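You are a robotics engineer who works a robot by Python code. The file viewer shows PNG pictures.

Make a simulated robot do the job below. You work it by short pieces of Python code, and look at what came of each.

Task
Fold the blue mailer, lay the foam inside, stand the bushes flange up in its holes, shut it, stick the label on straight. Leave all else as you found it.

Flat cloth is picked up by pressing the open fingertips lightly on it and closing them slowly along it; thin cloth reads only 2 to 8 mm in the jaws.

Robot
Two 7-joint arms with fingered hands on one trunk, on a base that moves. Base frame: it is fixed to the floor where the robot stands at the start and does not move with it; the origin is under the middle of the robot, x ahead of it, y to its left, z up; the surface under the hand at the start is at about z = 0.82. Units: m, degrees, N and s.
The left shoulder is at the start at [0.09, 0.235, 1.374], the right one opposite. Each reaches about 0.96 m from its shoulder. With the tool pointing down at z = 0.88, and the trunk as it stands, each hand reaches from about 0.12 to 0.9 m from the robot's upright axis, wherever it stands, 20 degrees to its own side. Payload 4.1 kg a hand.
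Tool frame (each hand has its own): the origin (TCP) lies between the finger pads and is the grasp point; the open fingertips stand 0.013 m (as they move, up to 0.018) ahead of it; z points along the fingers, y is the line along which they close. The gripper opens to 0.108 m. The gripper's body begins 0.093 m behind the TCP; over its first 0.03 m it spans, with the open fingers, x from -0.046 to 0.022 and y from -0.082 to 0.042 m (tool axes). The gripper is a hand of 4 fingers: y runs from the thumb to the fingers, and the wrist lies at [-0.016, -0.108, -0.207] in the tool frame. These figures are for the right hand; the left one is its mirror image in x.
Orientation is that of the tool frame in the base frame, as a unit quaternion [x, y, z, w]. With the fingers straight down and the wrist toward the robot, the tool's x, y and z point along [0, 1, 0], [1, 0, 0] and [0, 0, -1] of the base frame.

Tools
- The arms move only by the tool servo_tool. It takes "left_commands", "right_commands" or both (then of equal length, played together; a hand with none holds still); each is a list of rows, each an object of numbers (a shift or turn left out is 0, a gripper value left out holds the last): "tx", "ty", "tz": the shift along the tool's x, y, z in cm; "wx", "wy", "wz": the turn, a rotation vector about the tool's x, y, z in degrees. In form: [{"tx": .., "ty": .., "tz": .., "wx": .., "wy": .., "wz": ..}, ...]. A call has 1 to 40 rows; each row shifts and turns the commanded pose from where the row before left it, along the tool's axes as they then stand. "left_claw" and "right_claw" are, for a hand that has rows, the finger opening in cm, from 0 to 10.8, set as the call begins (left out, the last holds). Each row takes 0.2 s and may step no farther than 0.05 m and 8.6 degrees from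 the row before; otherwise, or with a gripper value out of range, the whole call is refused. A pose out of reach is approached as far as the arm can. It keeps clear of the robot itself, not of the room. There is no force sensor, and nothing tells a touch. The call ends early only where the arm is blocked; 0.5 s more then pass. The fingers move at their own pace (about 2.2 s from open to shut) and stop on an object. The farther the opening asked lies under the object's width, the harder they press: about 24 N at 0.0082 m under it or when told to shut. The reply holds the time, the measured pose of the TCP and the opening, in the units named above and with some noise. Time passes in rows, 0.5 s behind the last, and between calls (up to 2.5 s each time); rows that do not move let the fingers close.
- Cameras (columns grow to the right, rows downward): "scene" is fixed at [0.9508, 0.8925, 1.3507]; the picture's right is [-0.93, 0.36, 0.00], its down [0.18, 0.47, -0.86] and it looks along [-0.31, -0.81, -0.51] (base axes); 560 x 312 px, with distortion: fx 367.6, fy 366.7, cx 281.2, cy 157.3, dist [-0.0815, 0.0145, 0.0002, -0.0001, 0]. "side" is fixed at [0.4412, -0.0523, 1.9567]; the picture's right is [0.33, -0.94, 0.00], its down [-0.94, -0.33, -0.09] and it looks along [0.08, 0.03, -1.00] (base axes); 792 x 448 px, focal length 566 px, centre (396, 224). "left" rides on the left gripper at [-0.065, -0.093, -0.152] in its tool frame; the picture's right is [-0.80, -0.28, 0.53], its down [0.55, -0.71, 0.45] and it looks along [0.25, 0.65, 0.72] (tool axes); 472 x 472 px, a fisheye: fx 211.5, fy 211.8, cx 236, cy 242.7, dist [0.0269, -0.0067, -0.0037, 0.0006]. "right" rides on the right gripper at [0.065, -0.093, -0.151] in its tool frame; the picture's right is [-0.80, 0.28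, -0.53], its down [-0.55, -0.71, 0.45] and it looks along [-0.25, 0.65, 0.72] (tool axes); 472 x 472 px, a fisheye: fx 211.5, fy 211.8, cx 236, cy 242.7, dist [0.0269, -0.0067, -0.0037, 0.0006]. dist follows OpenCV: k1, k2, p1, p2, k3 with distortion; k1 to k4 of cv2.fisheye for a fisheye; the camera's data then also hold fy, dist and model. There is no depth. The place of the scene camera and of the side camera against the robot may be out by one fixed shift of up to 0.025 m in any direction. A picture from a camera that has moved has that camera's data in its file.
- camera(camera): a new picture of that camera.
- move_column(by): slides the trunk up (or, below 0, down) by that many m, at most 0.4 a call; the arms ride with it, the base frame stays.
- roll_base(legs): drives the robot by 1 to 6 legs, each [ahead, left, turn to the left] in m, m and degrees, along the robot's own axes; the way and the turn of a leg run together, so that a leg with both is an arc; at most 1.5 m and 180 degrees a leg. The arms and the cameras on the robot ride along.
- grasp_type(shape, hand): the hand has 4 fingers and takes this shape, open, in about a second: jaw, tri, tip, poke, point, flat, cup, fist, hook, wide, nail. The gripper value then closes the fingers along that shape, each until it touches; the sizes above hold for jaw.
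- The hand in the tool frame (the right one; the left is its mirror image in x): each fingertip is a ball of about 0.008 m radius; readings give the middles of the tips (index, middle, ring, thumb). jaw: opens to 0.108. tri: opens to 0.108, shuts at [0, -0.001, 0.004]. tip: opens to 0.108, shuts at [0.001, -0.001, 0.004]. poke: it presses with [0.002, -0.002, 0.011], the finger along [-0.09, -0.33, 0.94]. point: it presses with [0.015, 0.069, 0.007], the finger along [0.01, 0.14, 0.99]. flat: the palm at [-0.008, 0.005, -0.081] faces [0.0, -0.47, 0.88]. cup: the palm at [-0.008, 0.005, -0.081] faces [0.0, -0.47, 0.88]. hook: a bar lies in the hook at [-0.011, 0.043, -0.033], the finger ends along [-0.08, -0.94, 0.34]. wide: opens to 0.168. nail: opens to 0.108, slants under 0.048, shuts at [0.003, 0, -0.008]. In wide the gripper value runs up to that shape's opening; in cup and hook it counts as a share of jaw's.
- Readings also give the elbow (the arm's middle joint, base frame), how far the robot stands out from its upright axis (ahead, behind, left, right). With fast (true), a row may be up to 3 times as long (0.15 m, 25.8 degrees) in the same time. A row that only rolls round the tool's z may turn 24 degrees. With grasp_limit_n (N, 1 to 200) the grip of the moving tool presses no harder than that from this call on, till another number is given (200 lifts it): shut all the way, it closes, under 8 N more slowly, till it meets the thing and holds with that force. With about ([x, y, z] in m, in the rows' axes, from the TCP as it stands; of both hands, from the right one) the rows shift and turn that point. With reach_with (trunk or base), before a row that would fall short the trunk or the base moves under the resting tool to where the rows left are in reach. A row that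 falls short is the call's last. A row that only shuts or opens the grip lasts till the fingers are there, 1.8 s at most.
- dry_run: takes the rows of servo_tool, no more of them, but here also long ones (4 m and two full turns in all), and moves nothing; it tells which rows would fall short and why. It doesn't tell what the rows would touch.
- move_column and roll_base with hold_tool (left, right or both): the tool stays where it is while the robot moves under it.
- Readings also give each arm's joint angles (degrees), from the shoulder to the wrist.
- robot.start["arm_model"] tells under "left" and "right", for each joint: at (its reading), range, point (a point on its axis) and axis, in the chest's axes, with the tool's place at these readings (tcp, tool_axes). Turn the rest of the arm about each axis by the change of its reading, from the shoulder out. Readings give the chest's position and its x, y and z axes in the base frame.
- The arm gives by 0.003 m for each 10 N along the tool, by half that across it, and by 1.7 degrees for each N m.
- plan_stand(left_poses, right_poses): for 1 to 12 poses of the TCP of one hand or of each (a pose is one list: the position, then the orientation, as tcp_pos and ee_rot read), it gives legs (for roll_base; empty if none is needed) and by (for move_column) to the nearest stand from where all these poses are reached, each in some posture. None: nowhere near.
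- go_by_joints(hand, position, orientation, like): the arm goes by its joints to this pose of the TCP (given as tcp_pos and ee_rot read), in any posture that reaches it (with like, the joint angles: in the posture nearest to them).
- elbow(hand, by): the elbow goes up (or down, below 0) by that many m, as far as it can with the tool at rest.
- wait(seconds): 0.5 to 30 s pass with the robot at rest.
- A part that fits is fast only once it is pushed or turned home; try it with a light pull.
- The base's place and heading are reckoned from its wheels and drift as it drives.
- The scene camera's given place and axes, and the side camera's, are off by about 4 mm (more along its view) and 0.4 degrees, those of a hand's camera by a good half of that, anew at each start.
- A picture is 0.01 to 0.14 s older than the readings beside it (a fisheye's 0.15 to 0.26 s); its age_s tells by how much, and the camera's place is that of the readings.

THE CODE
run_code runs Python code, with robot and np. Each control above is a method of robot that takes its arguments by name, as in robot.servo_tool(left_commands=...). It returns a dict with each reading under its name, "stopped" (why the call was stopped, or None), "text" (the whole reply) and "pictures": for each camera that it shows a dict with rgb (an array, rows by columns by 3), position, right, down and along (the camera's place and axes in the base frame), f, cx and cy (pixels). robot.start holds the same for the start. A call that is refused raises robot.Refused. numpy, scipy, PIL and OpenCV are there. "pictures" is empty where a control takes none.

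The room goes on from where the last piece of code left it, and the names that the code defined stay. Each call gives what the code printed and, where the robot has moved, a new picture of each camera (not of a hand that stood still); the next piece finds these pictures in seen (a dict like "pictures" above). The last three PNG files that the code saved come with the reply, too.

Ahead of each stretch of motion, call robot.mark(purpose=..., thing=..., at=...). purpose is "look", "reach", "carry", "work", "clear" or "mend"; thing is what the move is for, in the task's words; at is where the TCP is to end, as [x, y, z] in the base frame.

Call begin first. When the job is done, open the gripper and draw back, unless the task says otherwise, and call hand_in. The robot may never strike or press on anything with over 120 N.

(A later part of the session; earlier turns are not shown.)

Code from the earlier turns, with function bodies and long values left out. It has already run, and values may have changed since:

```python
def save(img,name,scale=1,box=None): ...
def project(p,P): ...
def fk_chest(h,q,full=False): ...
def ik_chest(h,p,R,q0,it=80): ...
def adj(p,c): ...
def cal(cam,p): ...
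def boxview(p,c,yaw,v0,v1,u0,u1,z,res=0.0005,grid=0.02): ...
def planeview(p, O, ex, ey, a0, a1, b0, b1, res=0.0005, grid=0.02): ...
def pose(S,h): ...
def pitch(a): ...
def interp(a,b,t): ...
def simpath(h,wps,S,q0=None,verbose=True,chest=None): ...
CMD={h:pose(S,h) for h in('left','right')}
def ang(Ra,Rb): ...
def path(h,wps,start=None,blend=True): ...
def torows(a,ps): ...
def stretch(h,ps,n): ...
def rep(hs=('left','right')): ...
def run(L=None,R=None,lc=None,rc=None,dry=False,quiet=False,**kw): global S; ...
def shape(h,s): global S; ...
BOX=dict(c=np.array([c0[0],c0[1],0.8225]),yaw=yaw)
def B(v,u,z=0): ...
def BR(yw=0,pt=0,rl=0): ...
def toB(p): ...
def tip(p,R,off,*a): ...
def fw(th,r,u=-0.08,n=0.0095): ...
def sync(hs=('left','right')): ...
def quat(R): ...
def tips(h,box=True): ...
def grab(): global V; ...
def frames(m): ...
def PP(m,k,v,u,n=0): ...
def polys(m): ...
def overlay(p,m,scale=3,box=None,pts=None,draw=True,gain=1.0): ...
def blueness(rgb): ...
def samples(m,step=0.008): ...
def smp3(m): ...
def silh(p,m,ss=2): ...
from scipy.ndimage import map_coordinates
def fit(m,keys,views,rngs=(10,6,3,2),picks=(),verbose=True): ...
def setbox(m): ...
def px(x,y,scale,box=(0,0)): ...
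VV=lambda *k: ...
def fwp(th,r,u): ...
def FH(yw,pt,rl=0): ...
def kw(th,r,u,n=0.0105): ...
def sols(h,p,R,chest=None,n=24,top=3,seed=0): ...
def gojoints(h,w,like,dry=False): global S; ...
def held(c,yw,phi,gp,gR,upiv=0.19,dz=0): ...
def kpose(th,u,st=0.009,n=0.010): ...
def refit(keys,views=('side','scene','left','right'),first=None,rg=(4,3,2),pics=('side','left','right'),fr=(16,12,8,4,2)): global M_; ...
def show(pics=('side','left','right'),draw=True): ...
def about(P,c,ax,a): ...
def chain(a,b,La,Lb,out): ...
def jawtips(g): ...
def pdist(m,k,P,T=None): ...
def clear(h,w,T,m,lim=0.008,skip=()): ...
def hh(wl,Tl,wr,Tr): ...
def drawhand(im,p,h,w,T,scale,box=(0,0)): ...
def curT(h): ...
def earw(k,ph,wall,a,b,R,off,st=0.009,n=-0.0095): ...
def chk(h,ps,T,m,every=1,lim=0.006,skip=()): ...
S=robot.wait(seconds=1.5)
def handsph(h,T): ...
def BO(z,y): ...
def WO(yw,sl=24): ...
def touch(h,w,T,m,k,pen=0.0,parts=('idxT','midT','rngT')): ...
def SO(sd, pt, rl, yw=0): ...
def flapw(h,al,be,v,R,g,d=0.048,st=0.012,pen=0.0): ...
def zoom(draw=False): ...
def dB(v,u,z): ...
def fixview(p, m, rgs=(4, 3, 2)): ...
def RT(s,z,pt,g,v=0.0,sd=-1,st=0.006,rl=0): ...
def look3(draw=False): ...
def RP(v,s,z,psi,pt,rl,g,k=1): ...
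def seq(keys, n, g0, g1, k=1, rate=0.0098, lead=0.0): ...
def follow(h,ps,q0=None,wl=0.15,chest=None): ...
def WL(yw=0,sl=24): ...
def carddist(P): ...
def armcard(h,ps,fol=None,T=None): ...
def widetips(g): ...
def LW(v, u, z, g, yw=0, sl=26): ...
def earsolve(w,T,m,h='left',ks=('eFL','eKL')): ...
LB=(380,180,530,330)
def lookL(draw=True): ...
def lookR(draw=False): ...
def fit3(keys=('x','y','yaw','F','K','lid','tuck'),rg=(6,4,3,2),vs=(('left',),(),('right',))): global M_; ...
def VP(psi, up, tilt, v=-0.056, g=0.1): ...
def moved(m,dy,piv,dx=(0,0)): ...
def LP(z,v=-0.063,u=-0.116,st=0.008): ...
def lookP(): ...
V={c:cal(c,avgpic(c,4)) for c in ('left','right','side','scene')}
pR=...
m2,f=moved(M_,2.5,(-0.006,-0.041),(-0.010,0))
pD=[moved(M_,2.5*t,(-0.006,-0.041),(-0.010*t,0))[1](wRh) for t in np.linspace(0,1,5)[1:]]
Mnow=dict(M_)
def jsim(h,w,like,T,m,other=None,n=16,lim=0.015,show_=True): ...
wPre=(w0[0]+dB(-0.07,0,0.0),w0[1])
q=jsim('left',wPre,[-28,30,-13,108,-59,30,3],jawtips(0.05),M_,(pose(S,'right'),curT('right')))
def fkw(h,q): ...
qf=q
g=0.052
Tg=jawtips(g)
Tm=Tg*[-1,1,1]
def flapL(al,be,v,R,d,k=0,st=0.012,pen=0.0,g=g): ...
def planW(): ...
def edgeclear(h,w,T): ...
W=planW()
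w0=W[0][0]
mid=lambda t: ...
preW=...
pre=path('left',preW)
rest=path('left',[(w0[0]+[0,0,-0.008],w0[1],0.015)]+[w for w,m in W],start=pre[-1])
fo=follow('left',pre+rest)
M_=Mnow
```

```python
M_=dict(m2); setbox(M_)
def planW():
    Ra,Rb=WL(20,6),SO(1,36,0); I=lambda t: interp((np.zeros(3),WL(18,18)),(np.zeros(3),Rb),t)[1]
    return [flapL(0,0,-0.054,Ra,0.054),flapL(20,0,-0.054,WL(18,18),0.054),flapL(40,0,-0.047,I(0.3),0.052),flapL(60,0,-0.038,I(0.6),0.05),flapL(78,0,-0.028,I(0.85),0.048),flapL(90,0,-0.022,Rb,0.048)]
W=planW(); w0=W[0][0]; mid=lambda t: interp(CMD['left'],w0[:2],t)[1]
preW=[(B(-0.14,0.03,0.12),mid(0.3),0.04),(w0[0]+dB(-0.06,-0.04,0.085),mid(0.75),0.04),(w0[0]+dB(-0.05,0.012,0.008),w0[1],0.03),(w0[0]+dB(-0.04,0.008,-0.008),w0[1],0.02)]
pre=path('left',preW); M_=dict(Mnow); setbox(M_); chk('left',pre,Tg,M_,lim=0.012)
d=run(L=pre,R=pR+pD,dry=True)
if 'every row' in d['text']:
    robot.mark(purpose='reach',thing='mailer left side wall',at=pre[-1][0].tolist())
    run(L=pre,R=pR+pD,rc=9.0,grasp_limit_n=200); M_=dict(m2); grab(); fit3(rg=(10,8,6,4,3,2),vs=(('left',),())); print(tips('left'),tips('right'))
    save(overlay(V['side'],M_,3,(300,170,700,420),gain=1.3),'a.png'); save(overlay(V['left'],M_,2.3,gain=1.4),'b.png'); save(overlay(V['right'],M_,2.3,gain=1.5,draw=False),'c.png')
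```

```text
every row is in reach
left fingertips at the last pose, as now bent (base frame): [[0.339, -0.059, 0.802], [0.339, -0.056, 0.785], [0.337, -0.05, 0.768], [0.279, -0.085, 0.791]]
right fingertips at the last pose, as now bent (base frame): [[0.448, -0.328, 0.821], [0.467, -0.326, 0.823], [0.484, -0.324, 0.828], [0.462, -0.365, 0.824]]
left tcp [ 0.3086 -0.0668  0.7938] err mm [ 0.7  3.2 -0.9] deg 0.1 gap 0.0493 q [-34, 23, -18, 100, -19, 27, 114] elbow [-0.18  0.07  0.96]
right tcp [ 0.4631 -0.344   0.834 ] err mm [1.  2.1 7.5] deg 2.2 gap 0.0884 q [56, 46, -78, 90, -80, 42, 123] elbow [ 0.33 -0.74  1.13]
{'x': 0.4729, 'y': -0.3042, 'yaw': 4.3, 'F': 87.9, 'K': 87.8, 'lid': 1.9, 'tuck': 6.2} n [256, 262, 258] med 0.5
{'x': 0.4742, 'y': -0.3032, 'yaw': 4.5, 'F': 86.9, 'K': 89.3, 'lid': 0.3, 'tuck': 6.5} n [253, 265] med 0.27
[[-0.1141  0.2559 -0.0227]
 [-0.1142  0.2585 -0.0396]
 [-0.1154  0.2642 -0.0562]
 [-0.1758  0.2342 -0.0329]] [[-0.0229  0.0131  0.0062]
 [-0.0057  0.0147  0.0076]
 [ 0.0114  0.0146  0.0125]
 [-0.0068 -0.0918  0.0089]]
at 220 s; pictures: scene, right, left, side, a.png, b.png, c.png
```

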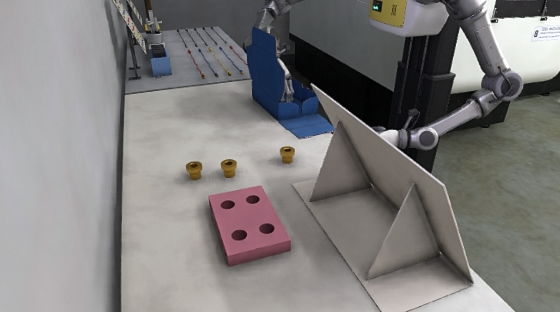

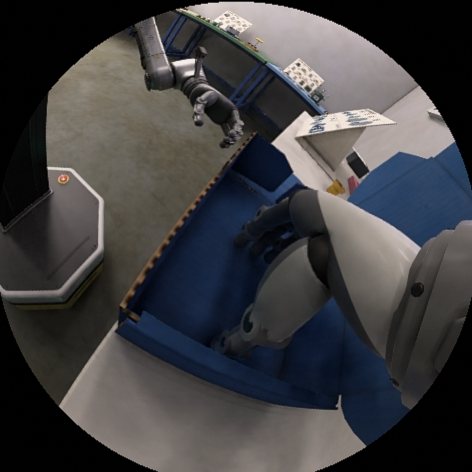

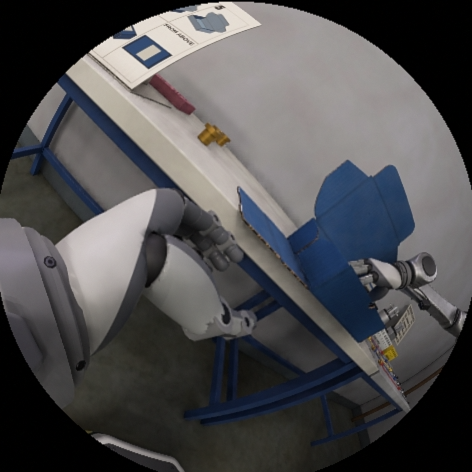

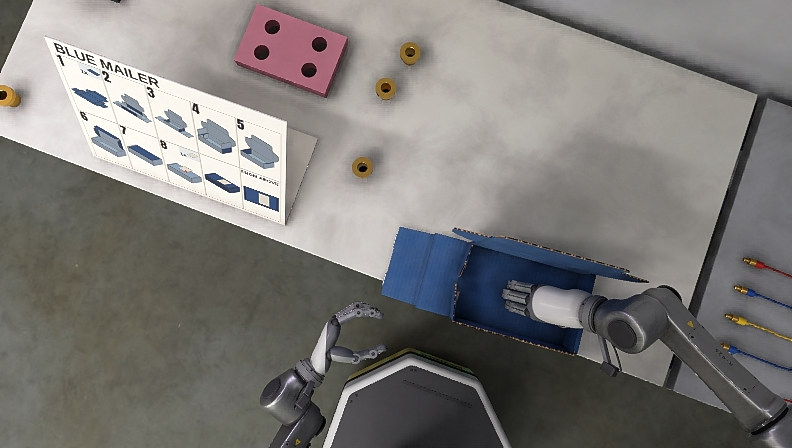

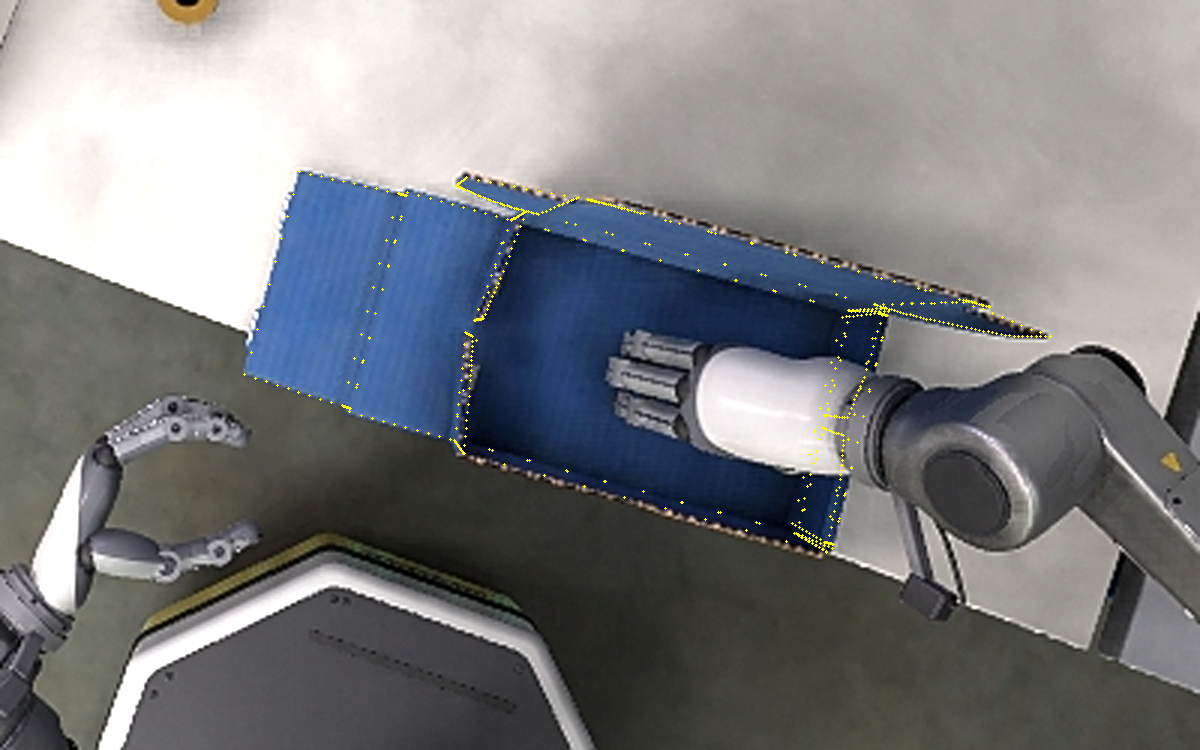

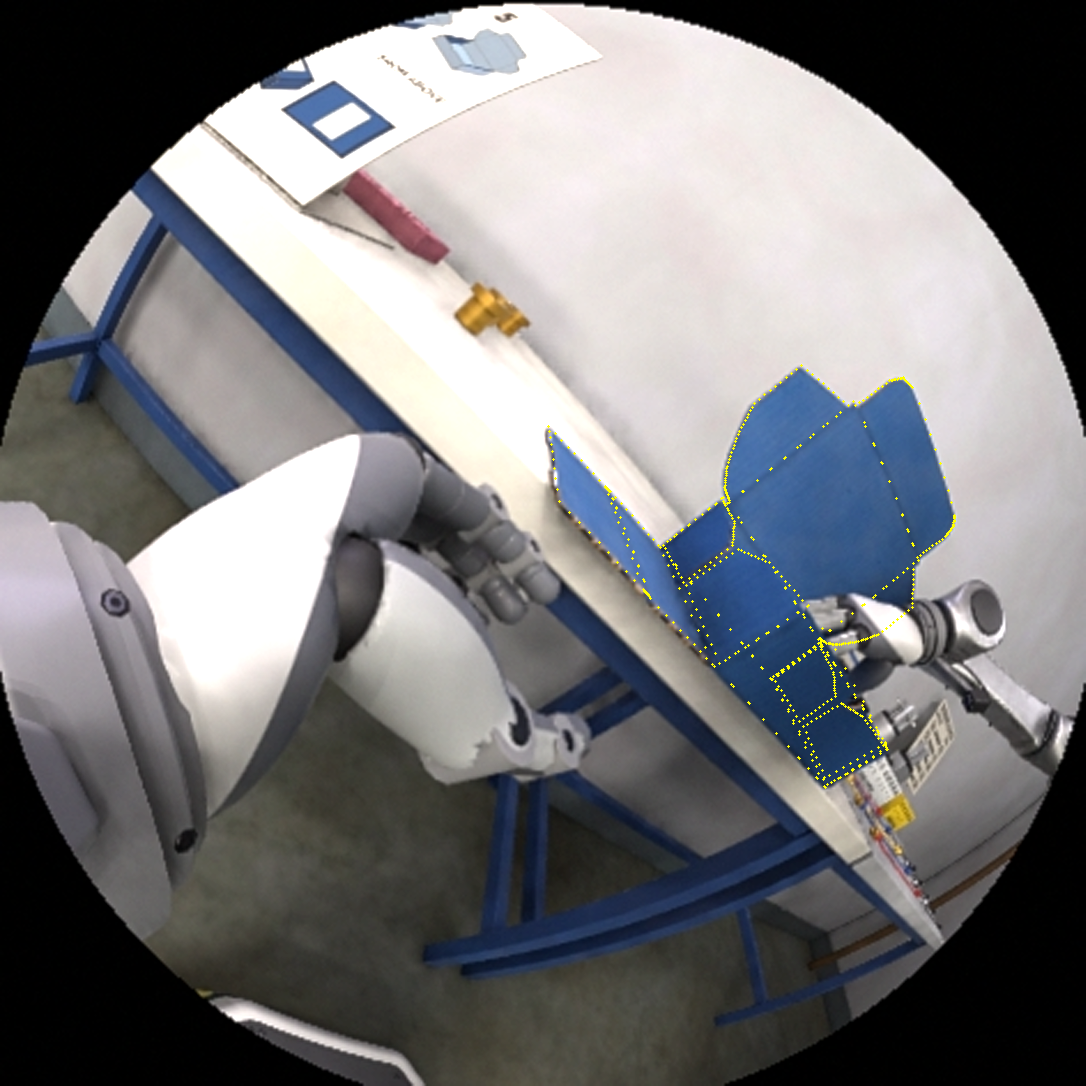

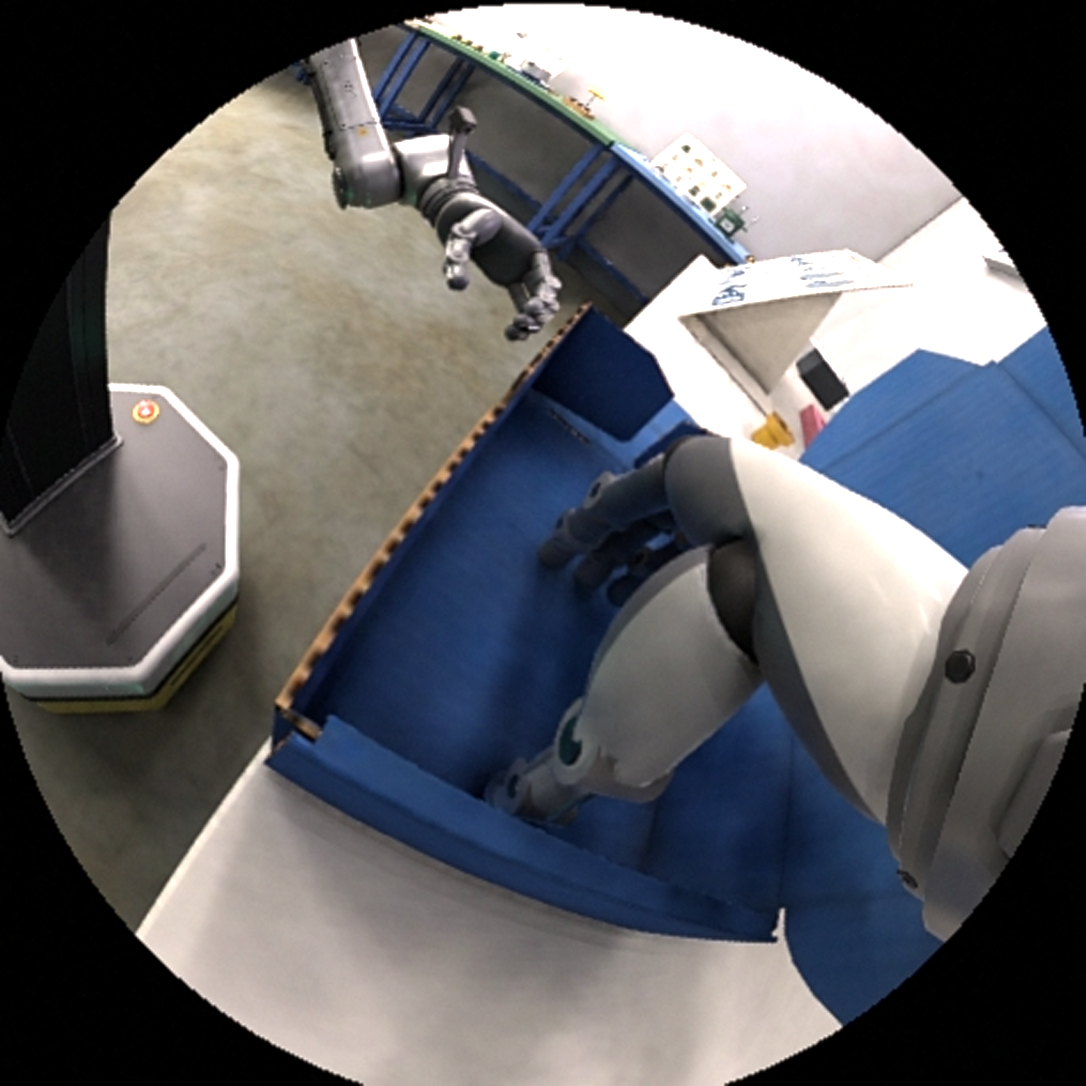

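```python
im=boxview(V['side'],BOX['c'],BOX['yaw'],-0.13,0.0,0.15,0.34,0.821,0.00025,0.01); save(im,'a.png',1.3)
p=V['side']; gI=p['rgb'].astype(float).mean(2); E=[]
for y in (0.12,0.08,0.04,0.0,-0.02,-0.47,-0.5):
    xs=np.arange(0.37,0.44,0.0005); uv=project(p,np.c_[xs,np.full_like(xs,y),np.full_like(xs,0.821)]); pr_=map_coordinates(gI,[uv[:,1],uv[:,0]],order=1); E.append((y,round(xs[np.argmax(np.diff(pr_))]+0.00025,4)))
print(E, np.round(PP(M_,'iL',-0.0717,0.25),4))
```

```text
[(0.12, np.float64(0.4132)), (0.08, np.float64(0.4122)), (0.04, np.float64(0.4112)), (0.0, np.float64(0.4108)), (-0.02, np.float64(0.4102)), (-0.47, np.float64(0.4012)), (-0.5, np.float64(0.3998))] [ 0.383  -0.0599  0.8225]
at 220 s; pictures: a.png
```

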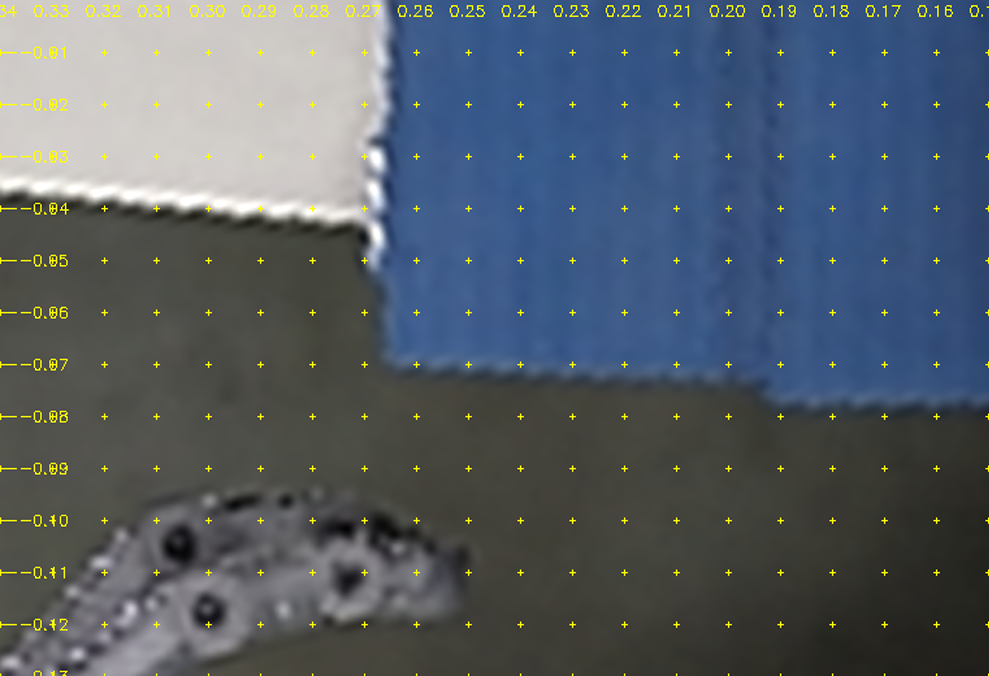

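```python
def edgeclear(h,w,T):
    nm,C,r=handsph(h,T); P=C@w[1].T+w[0]; ex=0.4105+0.021*P[:,1]
    d=np.hypot(np.maximum(ex-P[:,0],0),np.maximum(P[:,2]-0.821,0))-r; return '%s %.0f'%(nm[d.argmin()],d.min()*1e3)
Ra,Rb=WL(31,6),SO(1,36,0); I=lambda t: interp((np.zeros(3),WL(25,18)),(np.zeros(3),Rb),t)[1]
W=[flapL(0,0,-0.0605,Ra,0.051),flapL(20,0,-0.059,WL(25,18),0.052),flapL(40,0,-0.050,I(0.3),0.052),flapL(60,0,-0.040,I(0.6),0.05),flapL(78,0,-0.029,I(0.85),0.048),flapL(88,0,-0.022,Rb,0.048)]
w0=W[0][0]; pa=path('left',[(w0[0]+dB(-0.012,0,-0.009),w0[1],0.018,5),(w0[0]+[0,0,-0.004],w0[1],0.008)]); pb=path('left',[w for w,m in W],start=pa[-1])
print([edgeclear('left',w,Tg) for w in (pa+pb)[:14]],len(pa),len(pb)); fo=follow('left',pa+pb); print(fo[len(pa)],fo[-1],max(o[1] for o in fo),max(o[2] for o in fo),min(armcard('left',pa+pb,fo)))
d=run(L=pa+pb,dry=True)
if 'every row' in d['text']:
    robot.mark(purpose='work',thing='mailer left side wall',at=pb[-1][0].tolist())
    run(L=pa+pb); print(tips('left'),tips('right')); grab(); M_.update(oL=86); fit3(keys=('x','y','yaw','F','K','lid','tuck','oL'),rg=(8,6,4,3,2),vs=(('left',),()))
    def lookL2(draw=False):
        save(np.hstack([overlay(V['side'],M_,5,LB,draw=False,gain=1.4),overlay(V['side'],M_,5,LB,gain=1.4)]),'a.png'); save(overlay(V['left'],M_,3.5,(130,140,400,400),draw=draw,gain=1.6),'b.png'); save(overlay(V['right'],M_,6,(190,70,350,240),draw=draw,gain=1.7),'c.png')
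    lookL2(True)
```

```text
['mid 45', 'idxT 33', 'idxT 19', 'idxT 13', 'idxT 7', 'idxT 6', 'midT 8', 'midT 8', 'rngT 12', 'rngT 10', 'rngT 11', 'rngT 17', 'rngT 25', 'rngT 34'] 5 22
([-30, 17, -17, 104, -18, 14, 110], 4, 0.0) ([22, 56, -43, 95, -44, 50, 87], 4, 0.0) 5 0.0 105
every row is in reach
left fingertips at the last pose, as now bent (base frame): [[0.442, -0.17, 0.944], [0.459, -0.169, 0.945], [0.477, -0.166, 0.949], [0.449, -0.116, 0.908]]
left tcp [ 0.4485 -0.1394  0.9288] err mm [ 0.4  2.5 -0.9] deg 0.2 gap 0.0492 q [19, 53, -36, 95, -51, 54, 92] elbow [0.15 0.23 1.04]
[[-0.0213  0.1359  0.1204]
 [-0.0022  0.1376  0.1203]
 [ 0.0143  0.1375  0.1251]
 [-0.0095  0.1908  0.084 ]] [[-0.0247  0.0136  0.007 ]
 [-0.0063  0.0147  0.0076]
 [ 0.0096  0.0152  0.0133]
 [-0.0081 -0.0913  0.0097]]
{'x': 0.4697, 'y': -0.3046, 'yaw': 4.4, 'F': 89.5, 'K': 85.0, 'lid': 2.2, 'tuck': 9.7, 'oL': 81.0} n [253, 246, 177] med 0.71
{'x': 0.4735, 'y': -0.299, 'yaw': 4.3, 'F': 87.3, 'K': 88.1, 'lid': -0.8, 'tuck': 9.2, 'oL': 83.4} n [281, 253] med 0.42
at 226 s; pictures: scene, left, side, a.png, b.png, c.png
```

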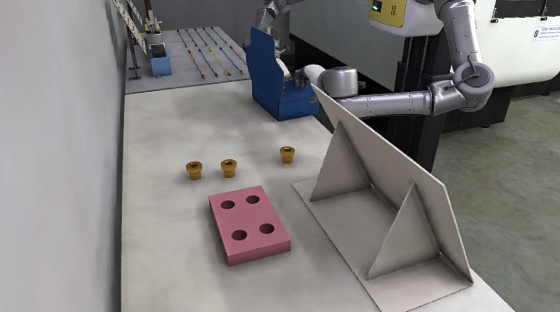

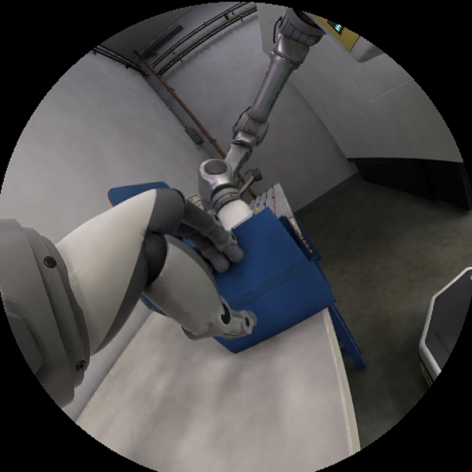

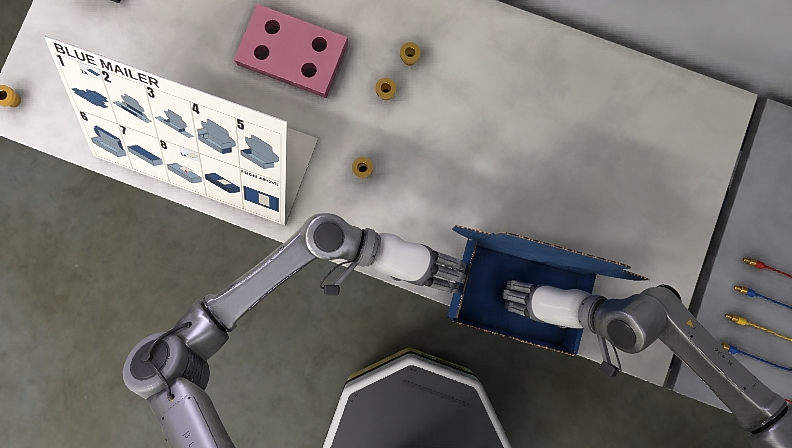

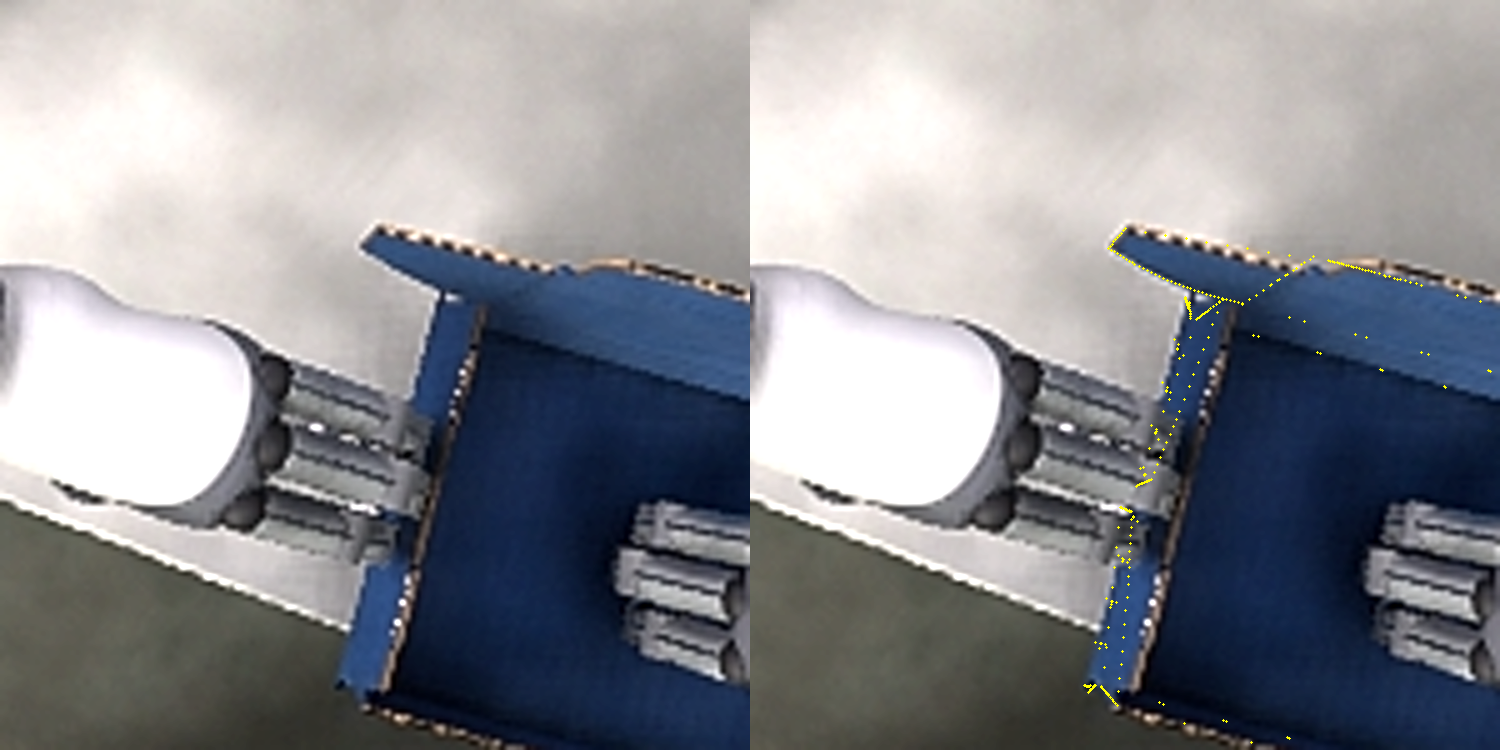

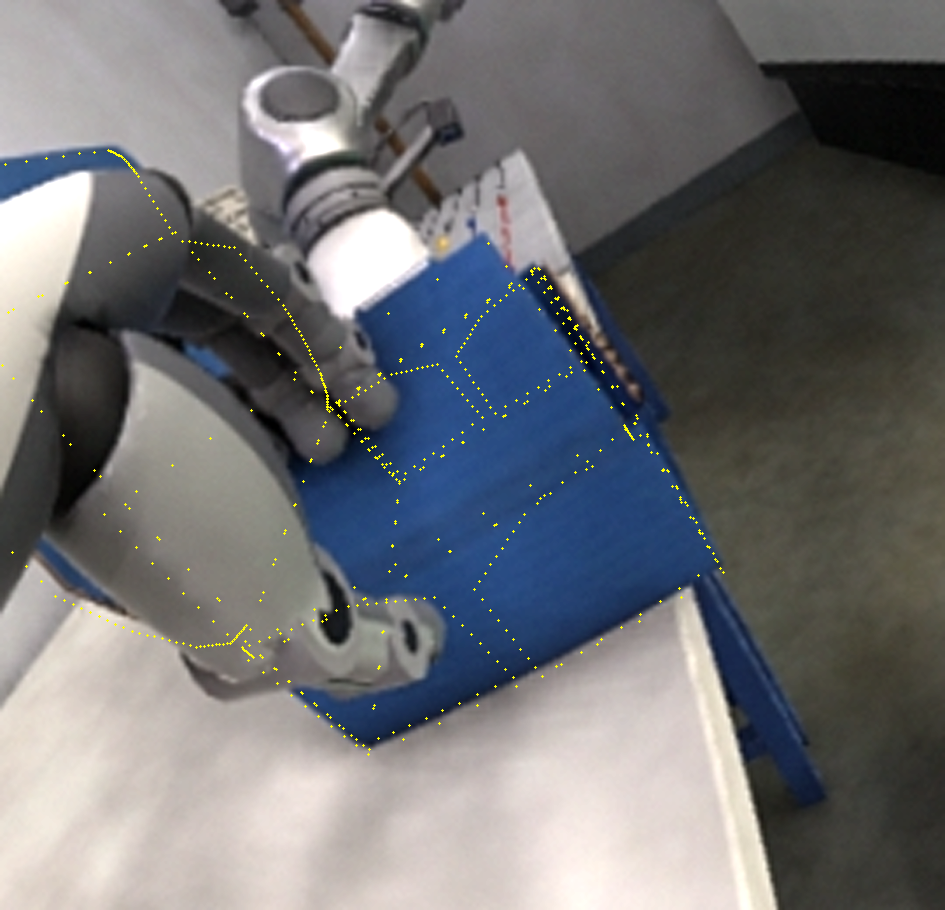

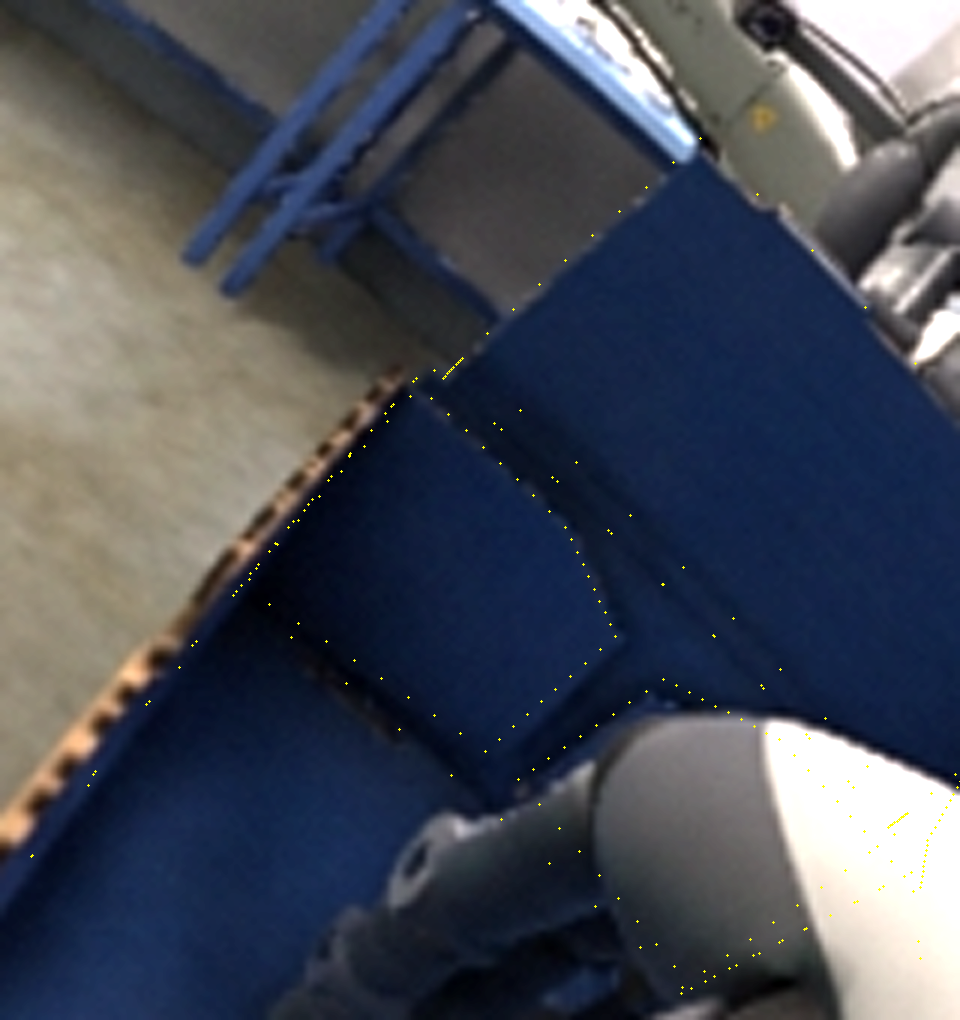

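```python
import inspect
import linecache
ks=[k for k in linecache.cache if not k.startswith('/')]
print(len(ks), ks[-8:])
al=[]
for k in ks:
    try:
        t=''.join(linecache.cache[k][2]); al.append((k,t))
    except Exception as e: pass
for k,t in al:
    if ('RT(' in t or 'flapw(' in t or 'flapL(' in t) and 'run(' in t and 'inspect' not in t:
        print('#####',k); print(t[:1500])
```

```text
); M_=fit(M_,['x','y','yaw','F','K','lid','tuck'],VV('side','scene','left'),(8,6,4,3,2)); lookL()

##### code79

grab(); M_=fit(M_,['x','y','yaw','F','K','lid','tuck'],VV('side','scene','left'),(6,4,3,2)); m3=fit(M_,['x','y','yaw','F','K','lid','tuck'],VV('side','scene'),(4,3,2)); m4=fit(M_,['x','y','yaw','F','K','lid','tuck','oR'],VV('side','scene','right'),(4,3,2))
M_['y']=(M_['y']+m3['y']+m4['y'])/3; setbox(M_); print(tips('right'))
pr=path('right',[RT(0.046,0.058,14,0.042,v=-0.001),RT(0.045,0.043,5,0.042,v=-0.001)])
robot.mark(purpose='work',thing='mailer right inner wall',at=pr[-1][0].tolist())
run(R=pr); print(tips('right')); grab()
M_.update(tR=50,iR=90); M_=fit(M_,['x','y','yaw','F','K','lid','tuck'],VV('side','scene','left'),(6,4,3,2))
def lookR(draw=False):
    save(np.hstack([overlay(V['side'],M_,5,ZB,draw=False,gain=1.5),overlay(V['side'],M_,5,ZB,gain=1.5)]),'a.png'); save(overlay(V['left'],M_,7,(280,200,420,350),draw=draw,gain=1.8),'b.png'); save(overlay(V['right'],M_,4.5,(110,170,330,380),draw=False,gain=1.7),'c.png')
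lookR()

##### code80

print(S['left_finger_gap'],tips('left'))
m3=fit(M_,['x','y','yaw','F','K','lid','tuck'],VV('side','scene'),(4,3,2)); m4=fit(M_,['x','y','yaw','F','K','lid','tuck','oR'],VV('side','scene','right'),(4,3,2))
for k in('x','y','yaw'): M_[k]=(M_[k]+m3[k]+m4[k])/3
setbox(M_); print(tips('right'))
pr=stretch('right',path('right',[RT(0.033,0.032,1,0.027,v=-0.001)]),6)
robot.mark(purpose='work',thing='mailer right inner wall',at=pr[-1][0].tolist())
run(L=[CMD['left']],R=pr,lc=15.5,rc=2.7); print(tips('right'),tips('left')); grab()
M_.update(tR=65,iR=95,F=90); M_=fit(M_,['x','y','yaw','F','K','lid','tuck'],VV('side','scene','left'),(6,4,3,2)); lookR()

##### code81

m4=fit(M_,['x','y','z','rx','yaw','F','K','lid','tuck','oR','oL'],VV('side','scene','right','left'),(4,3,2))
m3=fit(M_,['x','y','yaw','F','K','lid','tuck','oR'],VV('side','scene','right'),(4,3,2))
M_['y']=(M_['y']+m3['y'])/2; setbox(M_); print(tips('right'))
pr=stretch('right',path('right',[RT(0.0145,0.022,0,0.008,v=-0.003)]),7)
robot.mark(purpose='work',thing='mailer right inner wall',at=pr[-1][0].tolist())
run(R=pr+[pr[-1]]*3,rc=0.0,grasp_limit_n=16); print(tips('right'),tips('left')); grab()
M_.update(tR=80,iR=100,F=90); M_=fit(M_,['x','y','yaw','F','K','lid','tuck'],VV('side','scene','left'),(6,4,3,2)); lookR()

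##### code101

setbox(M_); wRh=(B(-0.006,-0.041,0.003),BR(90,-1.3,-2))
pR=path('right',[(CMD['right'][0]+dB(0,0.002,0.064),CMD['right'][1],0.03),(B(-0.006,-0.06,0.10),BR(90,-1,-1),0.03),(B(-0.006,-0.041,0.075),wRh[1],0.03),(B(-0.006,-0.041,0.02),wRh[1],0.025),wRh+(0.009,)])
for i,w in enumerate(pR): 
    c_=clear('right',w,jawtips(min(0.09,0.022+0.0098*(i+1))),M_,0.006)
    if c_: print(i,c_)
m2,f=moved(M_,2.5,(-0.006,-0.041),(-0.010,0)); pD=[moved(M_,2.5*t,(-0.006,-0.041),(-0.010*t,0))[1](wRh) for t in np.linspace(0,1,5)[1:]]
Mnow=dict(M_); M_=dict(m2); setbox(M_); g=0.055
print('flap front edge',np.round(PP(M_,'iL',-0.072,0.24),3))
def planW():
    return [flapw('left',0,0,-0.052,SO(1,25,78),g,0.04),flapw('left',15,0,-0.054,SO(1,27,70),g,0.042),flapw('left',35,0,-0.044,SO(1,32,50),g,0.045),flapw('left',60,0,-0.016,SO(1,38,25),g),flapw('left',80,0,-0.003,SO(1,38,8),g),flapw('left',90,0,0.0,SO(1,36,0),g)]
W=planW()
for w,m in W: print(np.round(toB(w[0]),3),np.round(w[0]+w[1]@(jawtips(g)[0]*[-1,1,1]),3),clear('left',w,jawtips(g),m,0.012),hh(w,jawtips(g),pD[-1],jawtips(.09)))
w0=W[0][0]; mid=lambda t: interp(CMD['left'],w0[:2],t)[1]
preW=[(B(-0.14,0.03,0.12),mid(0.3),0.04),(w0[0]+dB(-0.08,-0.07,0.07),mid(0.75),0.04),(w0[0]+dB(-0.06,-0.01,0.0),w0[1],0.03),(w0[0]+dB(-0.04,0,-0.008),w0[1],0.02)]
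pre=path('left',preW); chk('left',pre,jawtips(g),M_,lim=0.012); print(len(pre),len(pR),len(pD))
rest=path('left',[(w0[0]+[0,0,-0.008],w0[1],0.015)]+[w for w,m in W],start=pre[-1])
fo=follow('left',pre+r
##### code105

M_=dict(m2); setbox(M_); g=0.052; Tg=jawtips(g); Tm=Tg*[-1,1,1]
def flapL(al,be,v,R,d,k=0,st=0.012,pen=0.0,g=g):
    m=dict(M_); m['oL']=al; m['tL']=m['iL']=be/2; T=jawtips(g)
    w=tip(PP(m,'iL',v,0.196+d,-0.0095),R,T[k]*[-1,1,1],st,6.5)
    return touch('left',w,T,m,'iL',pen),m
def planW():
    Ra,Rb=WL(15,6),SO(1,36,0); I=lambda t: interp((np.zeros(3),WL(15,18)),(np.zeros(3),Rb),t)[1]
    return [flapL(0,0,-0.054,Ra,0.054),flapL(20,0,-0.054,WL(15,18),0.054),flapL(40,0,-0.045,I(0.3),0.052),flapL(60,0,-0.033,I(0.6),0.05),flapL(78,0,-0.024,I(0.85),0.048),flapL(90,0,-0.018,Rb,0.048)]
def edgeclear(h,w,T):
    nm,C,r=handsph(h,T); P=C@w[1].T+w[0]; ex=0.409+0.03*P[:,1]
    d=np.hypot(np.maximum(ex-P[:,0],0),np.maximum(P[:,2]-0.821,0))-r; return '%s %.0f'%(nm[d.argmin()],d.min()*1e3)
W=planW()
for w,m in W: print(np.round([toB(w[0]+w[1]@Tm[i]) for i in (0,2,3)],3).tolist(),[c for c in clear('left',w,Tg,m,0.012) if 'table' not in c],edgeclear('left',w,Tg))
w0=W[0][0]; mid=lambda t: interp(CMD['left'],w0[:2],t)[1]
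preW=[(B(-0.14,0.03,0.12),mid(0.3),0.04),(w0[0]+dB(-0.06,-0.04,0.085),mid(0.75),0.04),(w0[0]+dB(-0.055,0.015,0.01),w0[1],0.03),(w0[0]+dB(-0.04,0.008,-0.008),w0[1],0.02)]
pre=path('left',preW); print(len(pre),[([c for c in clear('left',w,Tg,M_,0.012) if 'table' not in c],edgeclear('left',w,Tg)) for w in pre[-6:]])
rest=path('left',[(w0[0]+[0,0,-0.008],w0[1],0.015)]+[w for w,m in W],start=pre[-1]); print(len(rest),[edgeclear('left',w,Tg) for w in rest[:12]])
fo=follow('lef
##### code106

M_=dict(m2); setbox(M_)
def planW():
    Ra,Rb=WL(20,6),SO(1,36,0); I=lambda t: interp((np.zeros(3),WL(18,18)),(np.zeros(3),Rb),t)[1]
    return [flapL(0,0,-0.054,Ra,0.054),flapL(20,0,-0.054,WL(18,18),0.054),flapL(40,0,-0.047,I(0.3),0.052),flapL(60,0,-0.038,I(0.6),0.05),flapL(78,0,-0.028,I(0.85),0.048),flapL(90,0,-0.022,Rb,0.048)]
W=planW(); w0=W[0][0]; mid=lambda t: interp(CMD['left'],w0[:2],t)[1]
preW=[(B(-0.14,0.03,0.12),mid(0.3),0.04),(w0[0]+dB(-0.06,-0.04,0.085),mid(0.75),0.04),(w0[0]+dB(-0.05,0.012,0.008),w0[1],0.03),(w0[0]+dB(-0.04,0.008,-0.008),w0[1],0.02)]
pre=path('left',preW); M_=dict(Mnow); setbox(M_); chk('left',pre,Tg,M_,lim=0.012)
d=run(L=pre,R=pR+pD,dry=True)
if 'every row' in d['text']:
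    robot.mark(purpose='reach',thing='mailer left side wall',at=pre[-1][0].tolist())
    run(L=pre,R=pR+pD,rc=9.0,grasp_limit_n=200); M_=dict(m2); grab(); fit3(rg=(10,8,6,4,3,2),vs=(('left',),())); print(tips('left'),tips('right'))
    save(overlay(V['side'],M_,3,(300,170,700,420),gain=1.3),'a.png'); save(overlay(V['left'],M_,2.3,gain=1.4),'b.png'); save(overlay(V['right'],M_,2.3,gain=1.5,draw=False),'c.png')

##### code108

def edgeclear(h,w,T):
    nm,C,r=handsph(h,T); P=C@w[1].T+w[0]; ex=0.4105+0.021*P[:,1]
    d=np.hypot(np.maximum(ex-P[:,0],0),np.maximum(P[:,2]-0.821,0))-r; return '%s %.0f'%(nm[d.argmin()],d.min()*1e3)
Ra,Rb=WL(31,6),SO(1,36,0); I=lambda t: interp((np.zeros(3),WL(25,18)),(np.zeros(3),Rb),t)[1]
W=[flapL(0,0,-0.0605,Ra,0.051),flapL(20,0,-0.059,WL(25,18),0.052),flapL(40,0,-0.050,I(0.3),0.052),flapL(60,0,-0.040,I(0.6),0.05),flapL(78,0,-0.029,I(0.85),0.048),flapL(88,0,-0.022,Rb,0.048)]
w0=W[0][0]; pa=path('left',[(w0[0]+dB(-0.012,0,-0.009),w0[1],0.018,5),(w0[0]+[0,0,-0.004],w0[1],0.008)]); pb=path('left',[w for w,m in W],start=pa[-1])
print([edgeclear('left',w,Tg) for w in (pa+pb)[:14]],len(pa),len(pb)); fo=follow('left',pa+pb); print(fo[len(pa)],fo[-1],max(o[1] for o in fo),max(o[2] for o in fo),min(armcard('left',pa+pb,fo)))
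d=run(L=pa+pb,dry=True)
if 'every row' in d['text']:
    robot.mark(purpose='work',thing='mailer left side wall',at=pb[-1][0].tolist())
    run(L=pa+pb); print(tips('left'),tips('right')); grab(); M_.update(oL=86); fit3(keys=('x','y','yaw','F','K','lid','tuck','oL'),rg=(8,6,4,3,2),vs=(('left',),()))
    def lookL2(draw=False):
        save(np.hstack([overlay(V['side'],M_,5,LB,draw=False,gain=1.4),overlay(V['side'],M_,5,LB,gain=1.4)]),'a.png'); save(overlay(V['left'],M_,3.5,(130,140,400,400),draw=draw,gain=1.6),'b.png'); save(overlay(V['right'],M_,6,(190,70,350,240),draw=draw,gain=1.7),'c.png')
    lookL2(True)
at 226 s; pictures: none, as the robot has not moved
```

```python
D_=dict(al)
for k in ['code75','code76','code77','code78']:
    print('#####',k); print(D_.get(k,'')[:2500])
grab(); 
save(overlay(V['side'],M_,3,(300,170,700,420),gain=1.3,draw=False),'a.png'); save(overlay(V['left'],M_,2.3,gain=1.4,draw=False),'b.png'); save(overlay(V['right'],M_,2.3,gain=1.5,draw=False),'c.png')
```

```text
##### code75

M_.update(eFL=81,eKL=84); setbox(M_)
g0=0.165; T=widetips(g0)
wait=path('left',[LW(0.010,0.150,0.035,g0,-10)+(0.003,1.3)])
eng=[LW(0.011,0.124,0.031,g0,-11)+(0.009,4),LW(0.005,0.120,0.031,g0,-9)+(0.004,3),LW(0.001,0.117,0.031,g0,-5)+(0.004,3),LW(0.0,0.112,0.031,g0,-1)+(0.004,2.5)]
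pe=path('left',eng,start=wait[-1]); print(len(wait),len(pe))
for w in wait[-1:]+pe:
    print(np.round([toB(w[0]+w[1]@(T[i]*[-1,1,1])) for i in (0,1,2,3)],3).tolist(),clear('left',w,T,M_,0.004))
d=run(L=wait+pe,dry=True)

##### code76

wait=path('left',[LW(0.012,0.148,0.035,g0,-5)+(0.003,0.7)])
eng=[LW(0.012,0.128,0.033,g0,-5)+(0.007,4),LW(0.006,0.124,0.033,g0,-3)+(0.003,2),LW(0.002,0.121,0.033,g0,0)+(0.003,2)]
pe=path('left',eng,start=wait[-1]); print(len(wait),len(pe))
for w in wait[-1:]+pe:
    print(np.round([toB(w[0]+w[1]@(T[i]*[-1,1,1])) for i in (0,1,2,3)],3).tolist(),clear('left',w,T,M_,0.004))
robot.mark(purpose='reach',thing='mailer front and back walls',at=pe[-1][0].tolist())
run(L=wait+pe,lc=16.8); print(tips('left'),tips('right')); grab()
M_.update(K=80); M_=fit(M_,['x','y','yaw','F','K','lid','tuck'],VV('side','scene','left'),(6,4,3,2)); lookL()

##### code77

M_.update(x=0.4505,y=-0.296,yaw=-6.8); setbox(M_)
w=(CMD['left'][0]+dB(-0.001,-0.003,0),CMD['left'][1],0.002)
pl=path('left',[w]); pl+= [pl[-1]]*4
robot.mark(purpose='work',thing='mailer front and back walls',at=w[0].tolist())
run(L=pl,lc=15.0,grasp_limit_n=8); print(tips('left'),tips('right')); grab()
M_.update(K=83,F=85); M_=fit(M_,['x','y','yaw','F','K','lid','tuck'],VV('side','scene','left'),(8,6,4,3,2)); lookL()

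##### code78

setbox(M_); print(toB(CMD['right'][0]+CMD['right'][1]@jawtips(0.042)[1]),toB(CMD['right'][0]+CMD['right'][1]@jawtips(0.042)[3]),tips('right'))
w=RT(0.046,0.069,21,0.042,v=0.001,st=0.005); pr=path('right',[w]); pr+=[pr[-1]]*3
pl=[CMD['left']]*len(pr)
robot.mark(purpose='work',thing='mailer front and back walls',at=CMD['left'][0].tolist())
run(L=pl,R=pr); print(tips('left'),tips('right')); grab()
M_.update(K=84,F=85); M_=fit(M_,['x','y','yaw','F','K','lid','tuck'],VV('side','scene','left'),(8,6,4,3,2)); lookL()
at 226 s; pictures: a.png, b.png, c.png
```

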